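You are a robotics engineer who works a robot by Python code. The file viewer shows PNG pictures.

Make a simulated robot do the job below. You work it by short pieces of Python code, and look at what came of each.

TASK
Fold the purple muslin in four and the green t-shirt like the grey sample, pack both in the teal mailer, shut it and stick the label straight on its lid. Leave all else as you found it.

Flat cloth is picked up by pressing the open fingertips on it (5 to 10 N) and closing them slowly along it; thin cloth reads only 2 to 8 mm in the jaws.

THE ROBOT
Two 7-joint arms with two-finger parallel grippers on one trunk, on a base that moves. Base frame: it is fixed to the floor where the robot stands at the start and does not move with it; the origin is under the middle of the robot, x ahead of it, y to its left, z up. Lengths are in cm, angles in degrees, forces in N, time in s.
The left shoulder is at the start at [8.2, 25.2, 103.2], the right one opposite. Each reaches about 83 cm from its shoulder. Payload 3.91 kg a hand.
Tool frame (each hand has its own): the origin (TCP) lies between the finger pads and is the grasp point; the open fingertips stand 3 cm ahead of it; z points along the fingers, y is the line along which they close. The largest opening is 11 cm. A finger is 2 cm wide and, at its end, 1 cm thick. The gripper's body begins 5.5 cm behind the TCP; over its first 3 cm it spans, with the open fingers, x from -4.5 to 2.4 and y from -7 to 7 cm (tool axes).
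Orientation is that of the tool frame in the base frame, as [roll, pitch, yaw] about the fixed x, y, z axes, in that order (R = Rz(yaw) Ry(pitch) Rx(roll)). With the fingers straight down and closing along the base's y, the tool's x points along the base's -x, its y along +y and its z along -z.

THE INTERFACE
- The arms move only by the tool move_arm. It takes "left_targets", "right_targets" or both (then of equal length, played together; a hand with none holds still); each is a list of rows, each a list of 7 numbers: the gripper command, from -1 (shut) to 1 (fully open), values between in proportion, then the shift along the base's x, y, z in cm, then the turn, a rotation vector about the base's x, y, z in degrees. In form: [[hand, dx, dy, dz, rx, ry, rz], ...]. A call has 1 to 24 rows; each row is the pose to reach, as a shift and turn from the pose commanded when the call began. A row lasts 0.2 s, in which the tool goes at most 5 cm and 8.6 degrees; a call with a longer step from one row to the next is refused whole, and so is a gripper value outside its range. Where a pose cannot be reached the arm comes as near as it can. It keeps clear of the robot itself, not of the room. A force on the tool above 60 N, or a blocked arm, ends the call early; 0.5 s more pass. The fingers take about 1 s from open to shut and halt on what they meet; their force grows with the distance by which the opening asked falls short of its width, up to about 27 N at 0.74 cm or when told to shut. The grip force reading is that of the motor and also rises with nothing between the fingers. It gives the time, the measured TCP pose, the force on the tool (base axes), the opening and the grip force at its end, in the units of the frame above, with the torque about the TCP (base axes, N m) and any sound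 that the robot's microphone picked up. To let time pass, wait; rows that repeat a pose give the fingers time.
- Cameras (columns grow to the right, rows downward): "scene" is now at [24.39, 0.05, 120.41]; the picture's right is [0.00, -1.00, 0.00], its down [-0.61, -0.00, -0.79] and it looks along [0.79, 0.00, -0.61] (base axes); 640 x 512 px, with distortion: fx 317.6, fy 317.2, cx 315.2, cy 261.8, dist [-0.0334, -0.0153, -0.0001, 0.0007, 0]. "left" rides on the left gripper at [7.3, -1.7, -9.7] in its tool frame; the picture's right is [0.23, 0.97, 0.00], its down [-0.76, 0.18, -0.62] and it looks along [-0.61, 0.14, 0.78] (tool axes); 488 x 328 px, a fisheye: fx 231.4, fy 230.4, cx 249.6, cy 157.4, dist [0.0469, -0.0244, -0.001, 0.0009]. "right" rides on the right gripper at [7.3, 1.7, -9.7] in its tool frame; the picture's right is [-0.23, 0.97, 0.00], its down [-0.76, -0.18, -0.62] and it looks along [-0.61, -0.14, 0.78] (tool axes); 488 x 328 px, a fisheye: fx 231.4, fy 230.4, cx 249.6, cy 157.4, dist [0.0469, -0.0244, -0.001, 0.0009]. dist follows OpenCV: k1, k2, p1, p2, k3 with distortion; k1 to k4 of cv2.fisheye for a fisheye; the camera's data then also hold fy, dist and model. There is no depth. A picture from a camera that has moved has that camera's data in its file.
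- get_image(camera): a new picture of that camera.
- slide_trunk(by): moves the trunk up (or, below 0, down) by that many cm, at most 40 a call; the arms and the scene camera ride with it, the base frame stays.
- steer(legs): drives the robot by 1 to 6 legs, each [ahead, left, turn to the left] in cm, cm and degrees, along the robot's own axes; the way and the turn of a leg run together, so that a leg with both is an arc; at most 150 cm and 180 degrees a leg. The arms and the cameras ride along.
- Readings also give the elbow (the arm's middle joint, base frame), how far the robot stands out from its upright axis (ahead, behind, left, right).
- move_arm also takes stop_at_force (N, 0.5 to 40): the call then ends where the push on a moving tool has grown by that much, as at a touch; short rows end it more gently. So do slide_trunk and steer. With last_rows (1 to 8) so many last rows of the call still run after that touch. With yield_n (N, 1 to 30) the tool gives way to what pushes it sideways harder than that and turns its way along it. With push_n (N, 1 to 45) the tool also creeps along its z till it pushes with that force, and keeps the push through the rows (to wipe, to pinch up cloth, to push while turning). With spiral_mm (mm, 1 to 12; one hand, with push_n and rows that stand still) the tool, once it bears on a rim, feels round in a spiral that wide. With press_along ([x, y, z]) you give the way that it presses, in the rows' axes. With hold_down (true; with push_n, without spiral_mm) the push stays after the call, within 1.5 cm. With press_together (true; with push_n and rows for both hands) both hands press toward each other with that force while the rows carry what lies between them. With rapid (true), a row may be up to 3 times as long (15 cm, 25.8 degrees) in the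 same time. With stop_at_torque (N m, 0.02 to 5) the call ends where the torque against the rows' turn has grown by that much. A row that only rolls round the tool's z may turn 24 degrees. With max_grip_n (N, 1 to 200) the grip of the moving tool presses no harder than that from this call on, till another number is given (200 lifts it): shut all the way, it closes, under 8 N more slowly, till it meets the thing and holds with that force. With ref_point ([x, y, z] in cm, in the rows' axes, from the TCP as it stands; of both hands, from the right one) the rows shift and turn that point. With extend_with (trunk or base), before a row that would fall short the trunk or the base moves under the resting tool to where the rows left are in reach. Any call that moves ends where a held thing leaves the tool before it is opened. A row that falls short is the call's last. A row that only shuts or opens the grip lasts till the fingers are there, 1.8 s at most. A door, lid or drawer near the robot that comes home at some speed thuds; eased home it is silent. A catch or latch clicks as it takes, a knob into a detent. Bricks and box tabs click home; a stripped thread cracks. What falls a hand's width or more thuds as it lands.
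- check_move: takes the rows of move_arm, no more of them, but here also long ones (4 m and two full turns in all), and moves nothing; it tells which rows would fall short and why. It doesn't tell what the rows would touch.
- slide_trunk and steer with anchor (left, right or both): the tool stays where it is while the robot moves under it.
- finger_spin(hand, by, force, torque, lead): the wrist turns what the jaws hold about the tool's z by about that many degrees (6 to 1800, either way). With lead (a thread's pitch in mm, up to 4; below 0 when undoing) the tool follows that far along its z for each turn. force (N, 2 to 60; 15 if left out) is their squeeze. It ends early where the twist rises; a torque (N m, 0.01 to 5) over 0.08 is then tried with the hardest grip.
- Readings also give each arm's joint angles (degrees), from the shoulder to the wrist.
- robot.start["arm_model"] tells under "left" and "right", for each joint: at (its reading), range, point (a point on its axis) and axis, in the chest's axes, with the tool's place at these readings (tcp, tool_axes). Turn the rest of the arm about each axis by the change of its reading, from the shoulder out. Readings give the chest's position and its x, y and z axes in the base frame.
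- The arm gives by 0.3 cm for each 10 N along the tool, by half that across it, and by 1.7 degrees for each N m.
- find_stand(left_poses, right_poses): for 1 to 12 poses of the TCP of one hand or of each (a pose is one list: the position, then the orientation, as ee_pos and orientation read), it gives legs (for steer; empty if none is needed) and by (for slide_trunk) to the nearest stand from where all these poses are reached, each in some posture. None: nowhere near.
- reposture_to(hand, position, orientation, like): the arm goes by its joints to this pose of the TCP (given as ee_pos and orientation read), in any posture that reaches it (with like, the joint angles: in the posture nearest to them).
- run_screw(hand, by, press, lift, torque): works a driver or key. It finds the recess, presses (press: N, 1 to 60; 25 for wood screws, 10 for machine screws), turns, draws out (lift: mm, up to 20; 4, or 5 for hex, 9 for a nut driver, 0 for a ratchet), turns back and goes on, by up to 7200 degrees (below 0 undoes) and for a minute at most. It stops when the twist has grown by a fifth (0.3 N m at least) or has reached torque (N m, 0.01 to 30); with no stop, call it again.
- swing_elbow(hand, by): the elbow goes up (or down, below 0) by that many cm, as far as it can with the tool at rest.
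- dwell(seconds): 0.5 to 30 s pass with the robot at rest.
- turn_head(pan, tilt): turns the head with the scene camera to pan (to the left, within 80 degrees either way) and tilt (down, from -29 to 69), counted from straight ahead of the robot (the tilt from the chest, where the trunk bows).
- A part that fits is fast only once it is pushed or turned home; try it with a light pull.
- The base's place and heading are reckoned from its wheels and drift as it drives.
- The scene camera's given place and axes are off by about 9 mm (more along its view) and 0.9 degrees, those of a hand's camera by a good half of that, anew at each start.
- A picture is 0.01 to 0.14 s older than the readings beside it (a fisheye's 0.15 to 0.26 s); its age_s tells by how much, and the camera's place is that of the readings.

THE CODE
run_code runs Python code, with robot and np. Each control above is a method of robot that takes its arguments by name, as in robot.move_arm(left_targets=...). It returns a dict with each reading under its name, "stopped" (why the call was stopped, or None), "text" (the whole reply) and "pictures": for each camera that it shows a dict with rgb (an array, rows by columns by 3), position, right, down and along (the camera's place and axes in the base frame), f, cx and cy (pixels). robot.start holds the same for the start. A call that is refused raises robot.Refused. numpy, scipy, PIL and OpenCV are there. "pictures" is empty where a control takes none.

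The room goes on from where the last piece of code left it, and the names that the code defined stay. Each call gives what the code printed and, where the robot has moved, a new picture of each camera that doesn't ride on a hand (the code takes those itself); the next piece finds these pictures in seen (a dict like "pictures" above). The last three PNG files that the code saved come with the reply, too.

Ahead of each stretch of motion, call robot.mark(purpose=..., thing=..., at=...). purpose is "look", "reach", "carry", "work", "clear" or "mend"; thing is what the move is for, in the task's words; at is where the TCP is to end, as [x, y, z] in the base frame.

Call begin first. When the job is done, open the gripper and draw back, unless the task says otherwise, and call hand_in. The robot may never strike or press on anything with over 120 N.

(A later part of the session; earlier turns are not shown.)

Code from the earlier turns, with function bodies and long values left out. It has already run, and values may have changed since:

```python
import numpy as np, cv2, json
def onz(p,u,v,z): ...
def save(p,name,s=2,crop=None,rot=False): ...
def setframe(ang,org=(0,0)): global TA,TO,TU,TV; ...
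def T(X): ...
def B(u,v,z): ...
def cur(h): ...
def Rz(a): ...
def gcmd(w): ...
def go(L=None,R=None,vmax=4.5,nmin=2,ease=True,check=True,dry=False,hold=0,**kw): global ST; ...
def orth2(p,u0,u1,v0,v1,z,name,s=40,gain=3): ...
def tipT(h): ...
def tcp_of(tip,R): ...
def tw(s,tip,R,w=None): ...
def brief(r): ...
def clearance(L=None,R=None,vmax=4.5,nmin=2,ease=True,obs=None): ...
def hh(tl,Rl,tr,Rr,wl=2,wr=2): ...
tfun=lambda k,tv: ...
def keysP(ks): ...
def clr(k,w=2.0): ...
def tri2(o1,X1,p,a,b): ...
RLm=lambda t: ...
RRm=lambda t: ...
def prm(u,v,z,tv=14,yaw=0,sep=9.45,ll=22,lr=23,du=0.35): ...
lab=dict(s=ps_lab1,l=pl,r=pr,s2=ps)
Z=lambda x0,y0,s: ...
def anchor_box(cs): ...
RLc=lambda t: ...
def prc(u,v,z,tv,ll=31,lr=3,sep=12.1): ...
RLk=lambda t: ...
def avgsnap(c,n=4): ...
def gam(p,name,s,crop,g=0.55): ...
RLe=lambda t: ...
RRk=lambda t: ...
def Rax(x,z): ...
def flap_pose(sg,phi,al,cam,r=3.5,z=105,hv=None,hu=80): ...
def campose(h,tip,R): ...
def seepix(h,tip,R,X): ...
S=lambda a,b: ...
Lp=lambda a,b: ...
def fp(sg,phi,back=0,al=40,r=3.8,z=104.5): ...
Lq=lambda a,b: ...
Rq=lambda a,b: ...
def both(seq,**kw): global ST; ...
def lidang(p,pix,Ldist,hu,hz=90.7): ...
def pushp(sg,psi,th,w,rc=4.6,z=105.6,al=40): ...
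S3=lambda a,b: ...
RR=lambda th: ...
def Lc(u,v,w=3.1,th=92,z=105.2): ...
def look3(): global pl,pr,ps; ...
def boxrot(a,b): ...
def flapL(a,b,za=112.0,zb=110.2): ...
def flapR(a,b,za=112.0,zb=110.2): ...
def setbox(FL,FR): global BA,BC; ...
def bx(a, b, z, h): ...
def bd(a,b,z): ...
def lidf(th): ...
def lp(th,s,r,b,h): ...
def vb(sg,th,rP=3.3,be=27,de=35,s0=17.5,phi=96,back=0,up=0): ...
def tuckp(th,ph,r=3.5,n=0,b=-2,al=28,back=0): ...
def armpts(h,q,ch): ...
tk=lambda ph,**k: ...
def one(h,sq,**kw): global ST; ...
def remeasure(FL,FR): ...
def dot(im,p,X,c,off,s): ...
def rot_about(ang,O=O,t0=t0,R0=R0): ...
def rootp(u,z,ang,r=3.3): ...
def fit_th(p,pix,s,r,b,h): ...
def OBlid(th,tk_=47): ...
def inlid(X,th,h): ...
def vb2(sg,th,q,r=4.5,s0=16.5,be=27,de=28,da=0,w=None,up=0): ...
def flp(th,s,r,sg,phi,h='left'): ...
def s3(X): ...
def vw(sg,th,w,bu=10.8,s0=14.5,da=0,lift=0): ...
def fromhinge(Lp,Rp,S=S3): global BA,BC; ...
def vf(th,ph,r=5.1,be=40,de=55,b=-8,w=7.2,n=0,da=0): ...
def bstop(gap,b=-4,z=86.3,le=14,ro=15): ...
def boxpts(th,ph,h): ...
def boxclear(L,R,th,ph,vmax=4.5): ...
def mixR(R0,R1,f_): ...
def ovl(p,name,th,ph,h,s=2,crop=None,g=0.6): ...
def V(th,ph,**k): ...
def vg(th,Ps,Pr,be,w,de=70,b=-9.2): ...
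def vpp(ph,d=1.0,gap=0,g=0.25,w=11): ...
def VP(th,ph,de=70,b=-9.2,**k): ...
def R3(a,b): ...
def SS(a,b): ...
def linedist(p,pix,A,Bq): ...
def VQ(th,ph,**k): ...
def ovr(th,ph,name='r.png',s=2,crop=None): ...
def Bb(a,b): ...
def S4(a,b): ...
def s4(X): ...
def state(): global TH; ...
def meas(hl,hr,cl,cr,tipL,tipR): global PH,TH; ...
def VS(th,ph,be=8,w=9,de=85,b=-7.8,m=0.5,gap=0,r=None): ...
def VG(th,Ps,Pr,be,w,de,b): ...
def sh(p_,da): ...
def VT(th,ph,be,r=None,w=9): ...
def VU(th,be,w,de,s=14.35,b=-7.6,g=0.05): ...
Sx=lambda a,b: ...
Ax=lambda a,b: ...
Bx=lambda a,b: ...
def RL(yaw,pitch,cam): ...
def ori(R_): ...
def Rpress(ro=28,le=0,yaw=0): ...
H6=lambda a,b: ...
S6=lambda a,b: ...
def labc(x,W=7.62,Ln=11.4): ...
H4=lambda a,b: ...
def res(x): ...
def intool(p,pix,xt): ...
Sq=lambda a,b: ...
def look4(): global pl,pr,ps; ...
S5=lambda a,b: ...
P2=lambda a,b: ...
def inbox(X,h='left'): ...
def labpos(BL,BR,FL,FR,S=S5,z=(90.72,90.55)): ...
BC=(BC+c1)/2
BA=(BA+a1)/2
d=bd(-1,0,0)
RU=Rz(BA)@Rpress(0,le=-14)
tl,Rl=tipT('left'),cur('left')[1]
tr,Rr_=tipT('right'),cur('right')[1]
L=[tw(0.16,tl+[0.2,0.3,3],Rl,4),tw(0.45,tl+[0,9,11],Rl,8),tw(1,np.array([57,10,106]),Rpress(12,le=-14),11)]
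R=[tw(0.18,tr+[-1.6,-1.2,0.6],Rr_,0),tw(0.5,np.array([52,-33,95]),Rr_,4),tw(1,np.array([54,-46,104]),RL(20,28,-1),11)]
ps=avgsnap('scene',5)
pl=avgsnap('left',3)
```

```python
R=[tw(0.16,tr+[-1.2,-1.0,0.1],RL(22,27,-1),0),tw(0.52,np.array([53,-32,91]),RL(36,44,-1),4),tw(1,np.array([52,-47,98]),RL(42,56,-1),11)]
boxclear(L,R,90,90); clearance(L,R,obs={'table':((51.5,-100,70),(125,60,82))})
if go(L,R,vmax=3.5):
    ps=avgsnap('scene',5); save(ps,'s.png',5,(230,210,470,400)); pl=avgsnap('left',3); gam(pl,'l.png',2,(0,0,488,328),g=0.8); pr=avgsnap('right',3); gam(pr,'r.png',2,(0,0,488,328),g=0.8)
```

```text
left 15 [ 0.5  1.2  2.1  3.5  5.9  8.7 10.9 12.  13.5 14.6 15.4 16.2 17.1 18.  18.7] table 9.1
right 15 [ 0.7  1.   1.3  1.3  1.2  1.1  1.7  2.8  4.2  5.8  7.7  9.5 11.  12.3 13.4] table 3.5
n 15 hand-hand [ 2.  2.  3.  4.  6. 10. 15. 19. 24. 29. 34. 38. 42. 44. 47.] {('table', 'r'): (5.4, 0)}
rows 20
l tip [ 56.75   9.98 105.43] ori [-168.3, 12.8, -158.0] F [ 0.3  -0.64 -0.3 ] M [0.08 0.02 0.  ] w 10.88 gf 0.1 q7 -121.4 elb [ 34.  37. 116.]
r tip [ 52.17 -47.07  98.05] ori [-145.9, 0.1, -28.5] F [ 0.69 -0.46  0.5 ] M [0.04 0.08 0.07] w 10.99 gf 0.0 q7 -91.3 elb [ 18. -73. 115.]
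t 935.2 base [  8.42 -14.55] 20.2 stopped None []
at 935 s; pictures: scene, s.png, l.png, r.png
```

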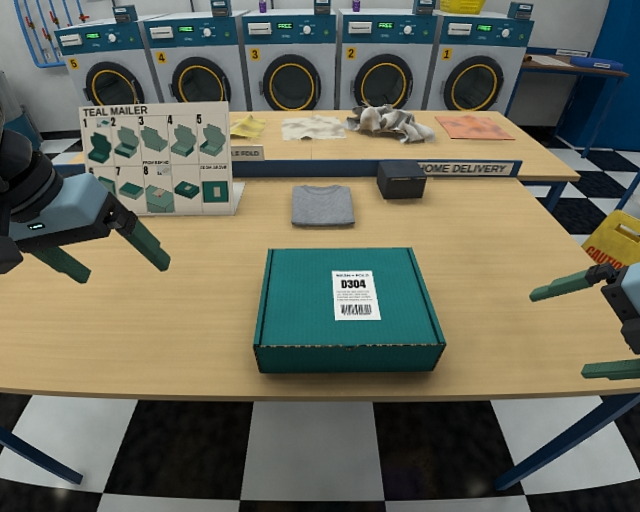

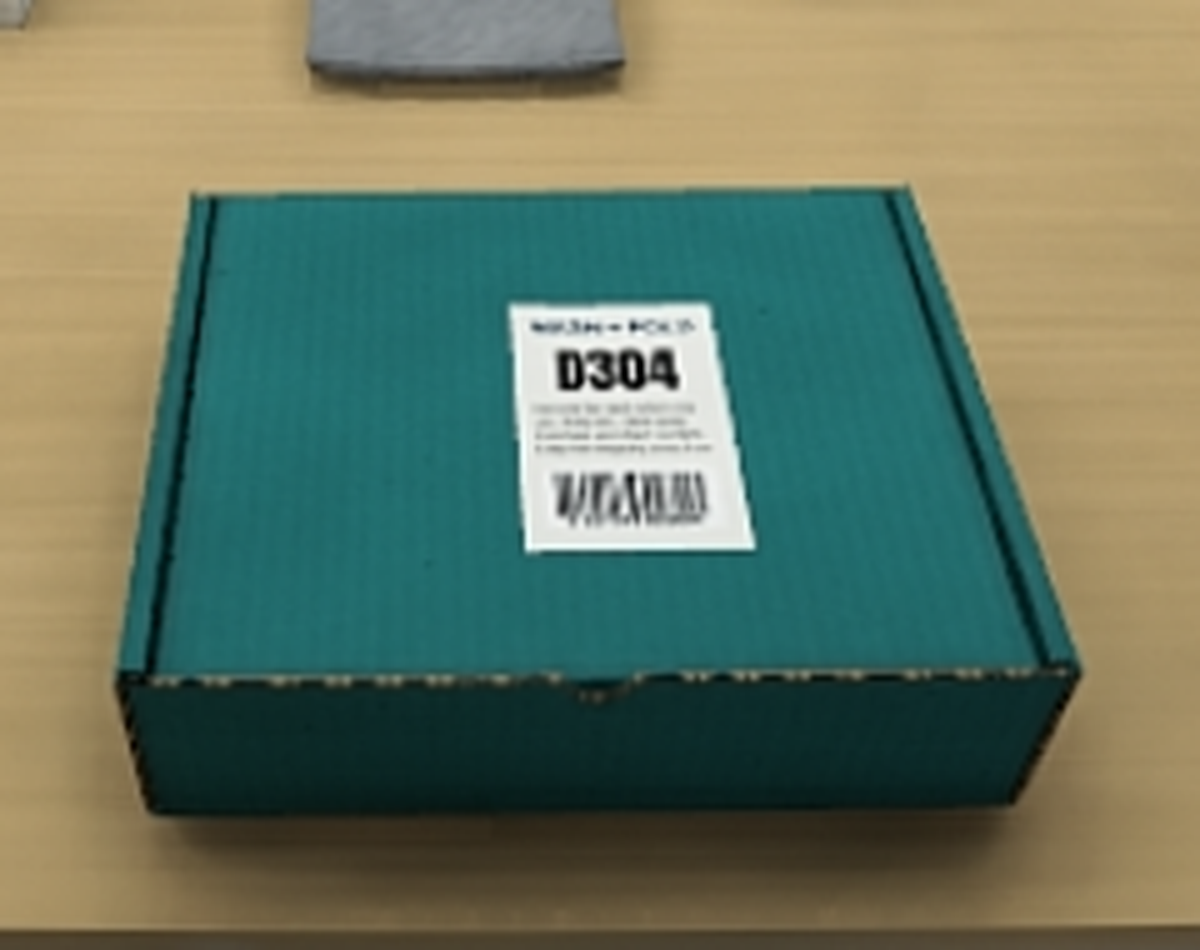

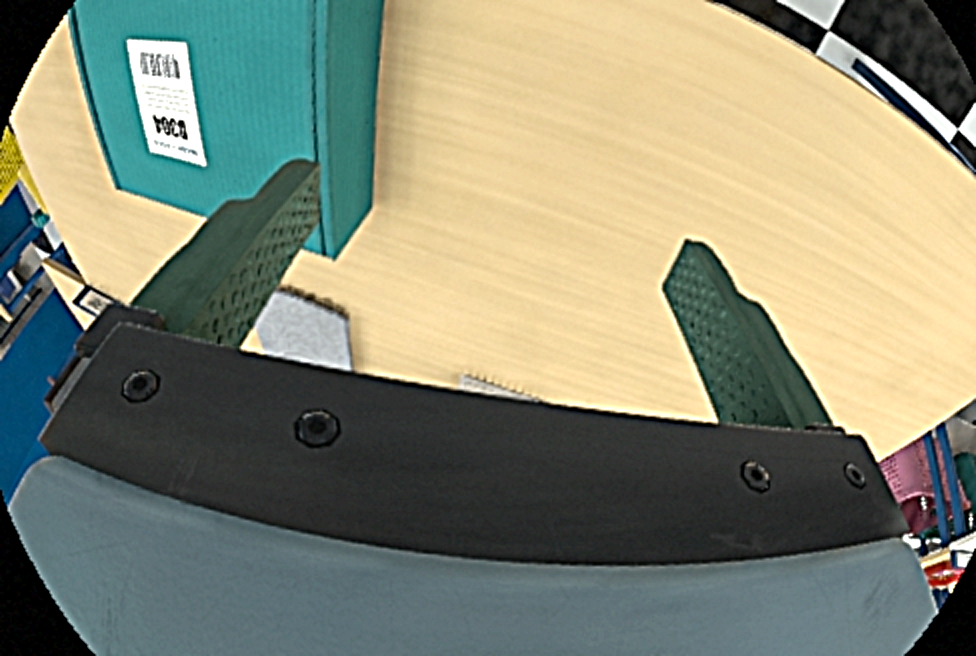

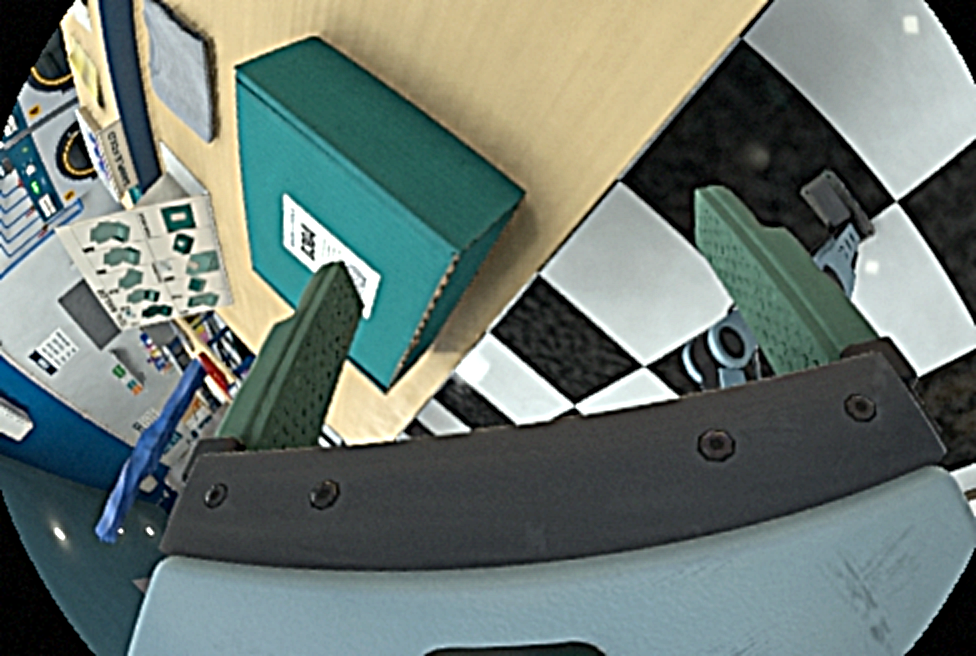

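```python
p_before=ps
ST=robot.dwell(seconds=4); ps=avgsnap('scene',5)
print('picture change over the box',np.abs(ps['rgb'][240:380,250:450].astype(float)-p_before['rgb'][240:380,250:450]).mean().round(2))
fromhinge((193,191),(910,184),S5); c1,a1=BC.copy(),BA
cs=np.array([T(onz(ps,*S5(*x),90.6)) for x in((114,682),(1083,671))]); setbox(cs[0],cs[1]); BC=(BC+c1)/2; BA=(BA+a1)/2
labpos((509,305),(710,302),(526,552),(757,548))
orth2(ps,45,130,-60,30,82,'a.png',8,1.0); orth2(lab['s'],45,130,-60,30,82,'b.png',8,1.0); save(ps,'s.png',5,(230,210,470,400))
```

```text
picture change over the box 1.09
[[ 78.46  -4.55  90.7 ]
 [ 78.93 -34.16  90.7 ]] width 29.62
box centre [ 67.25 -19.54] rot 0.9
box centre [ 67.12 -19.51] rot 0.9
[array([ 4.54,  2.08, 90.72]), array([ 4.6 , -5.57, 90.72]), array([-6.93,  2.03, 90.55]), array([-6.88, -5.56, 90.55])]
centre [-1.17 -1.76 90.64] yaw by long edges 0.1 by short 0.4 size 11.48 7.62
at 939 s; pictures: scene, a.png, b.png, s.png
```

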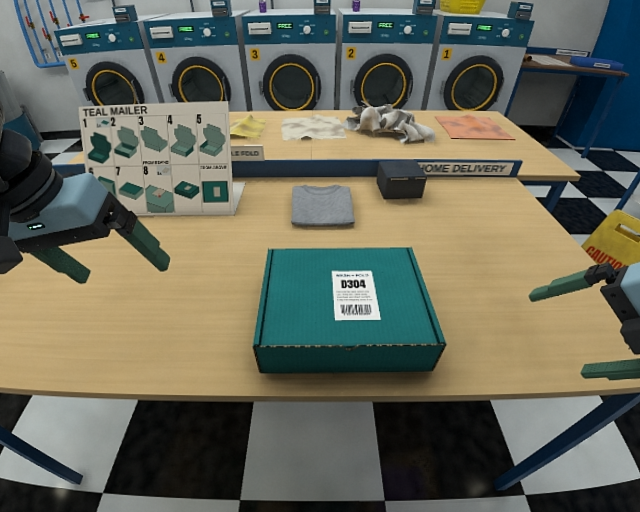

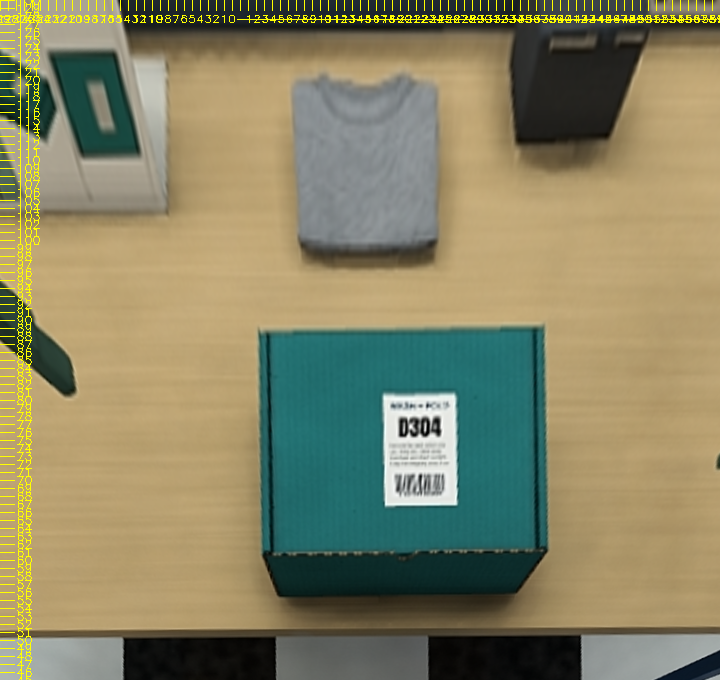

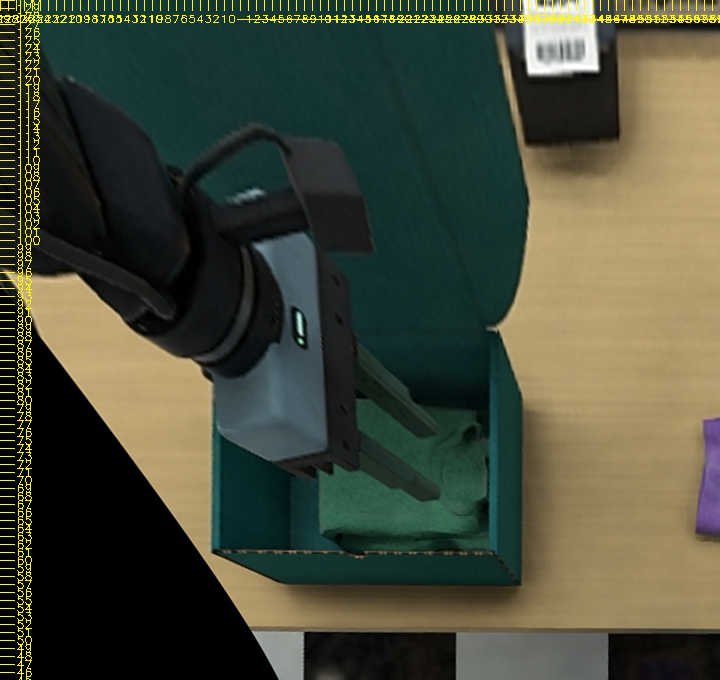

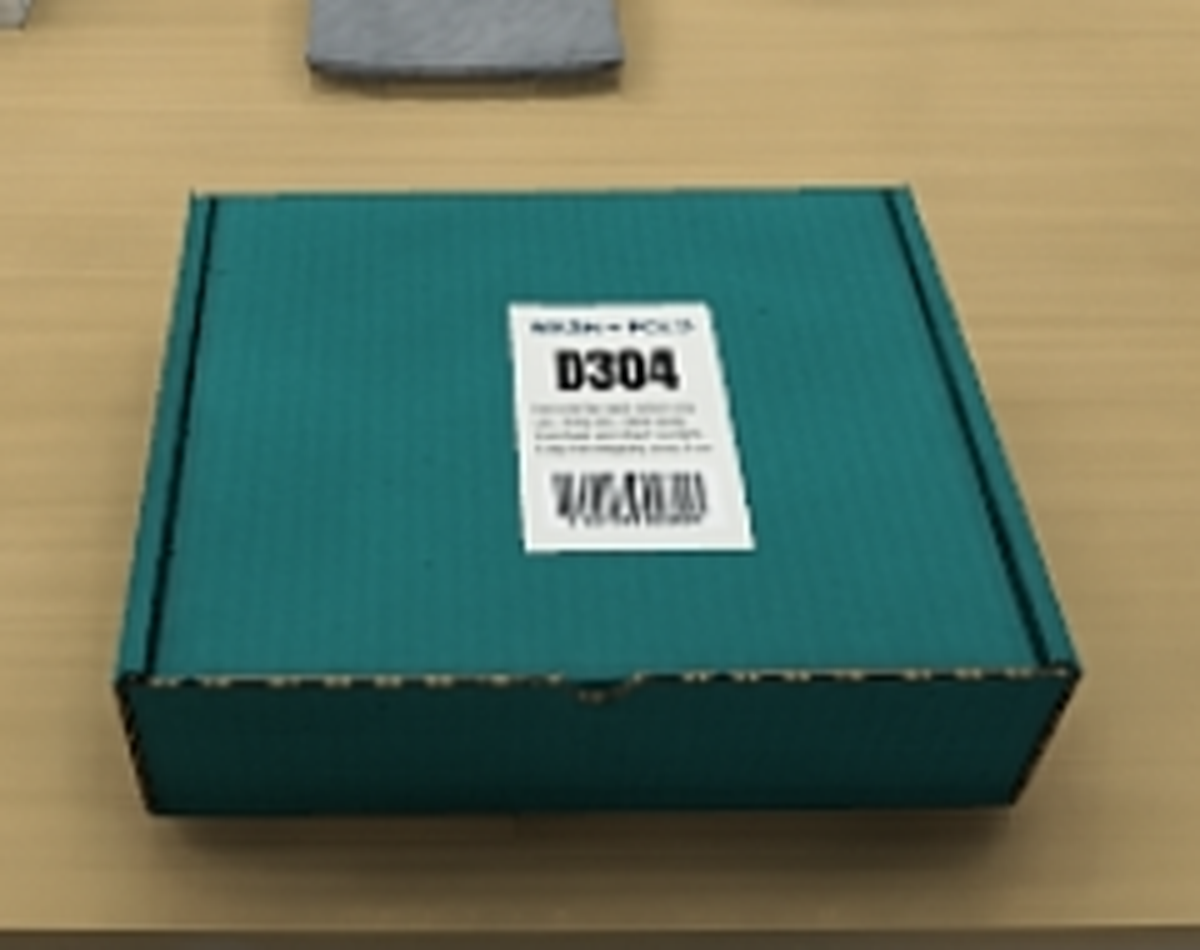

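Request:
hand_in()

```text
Handed in.
```

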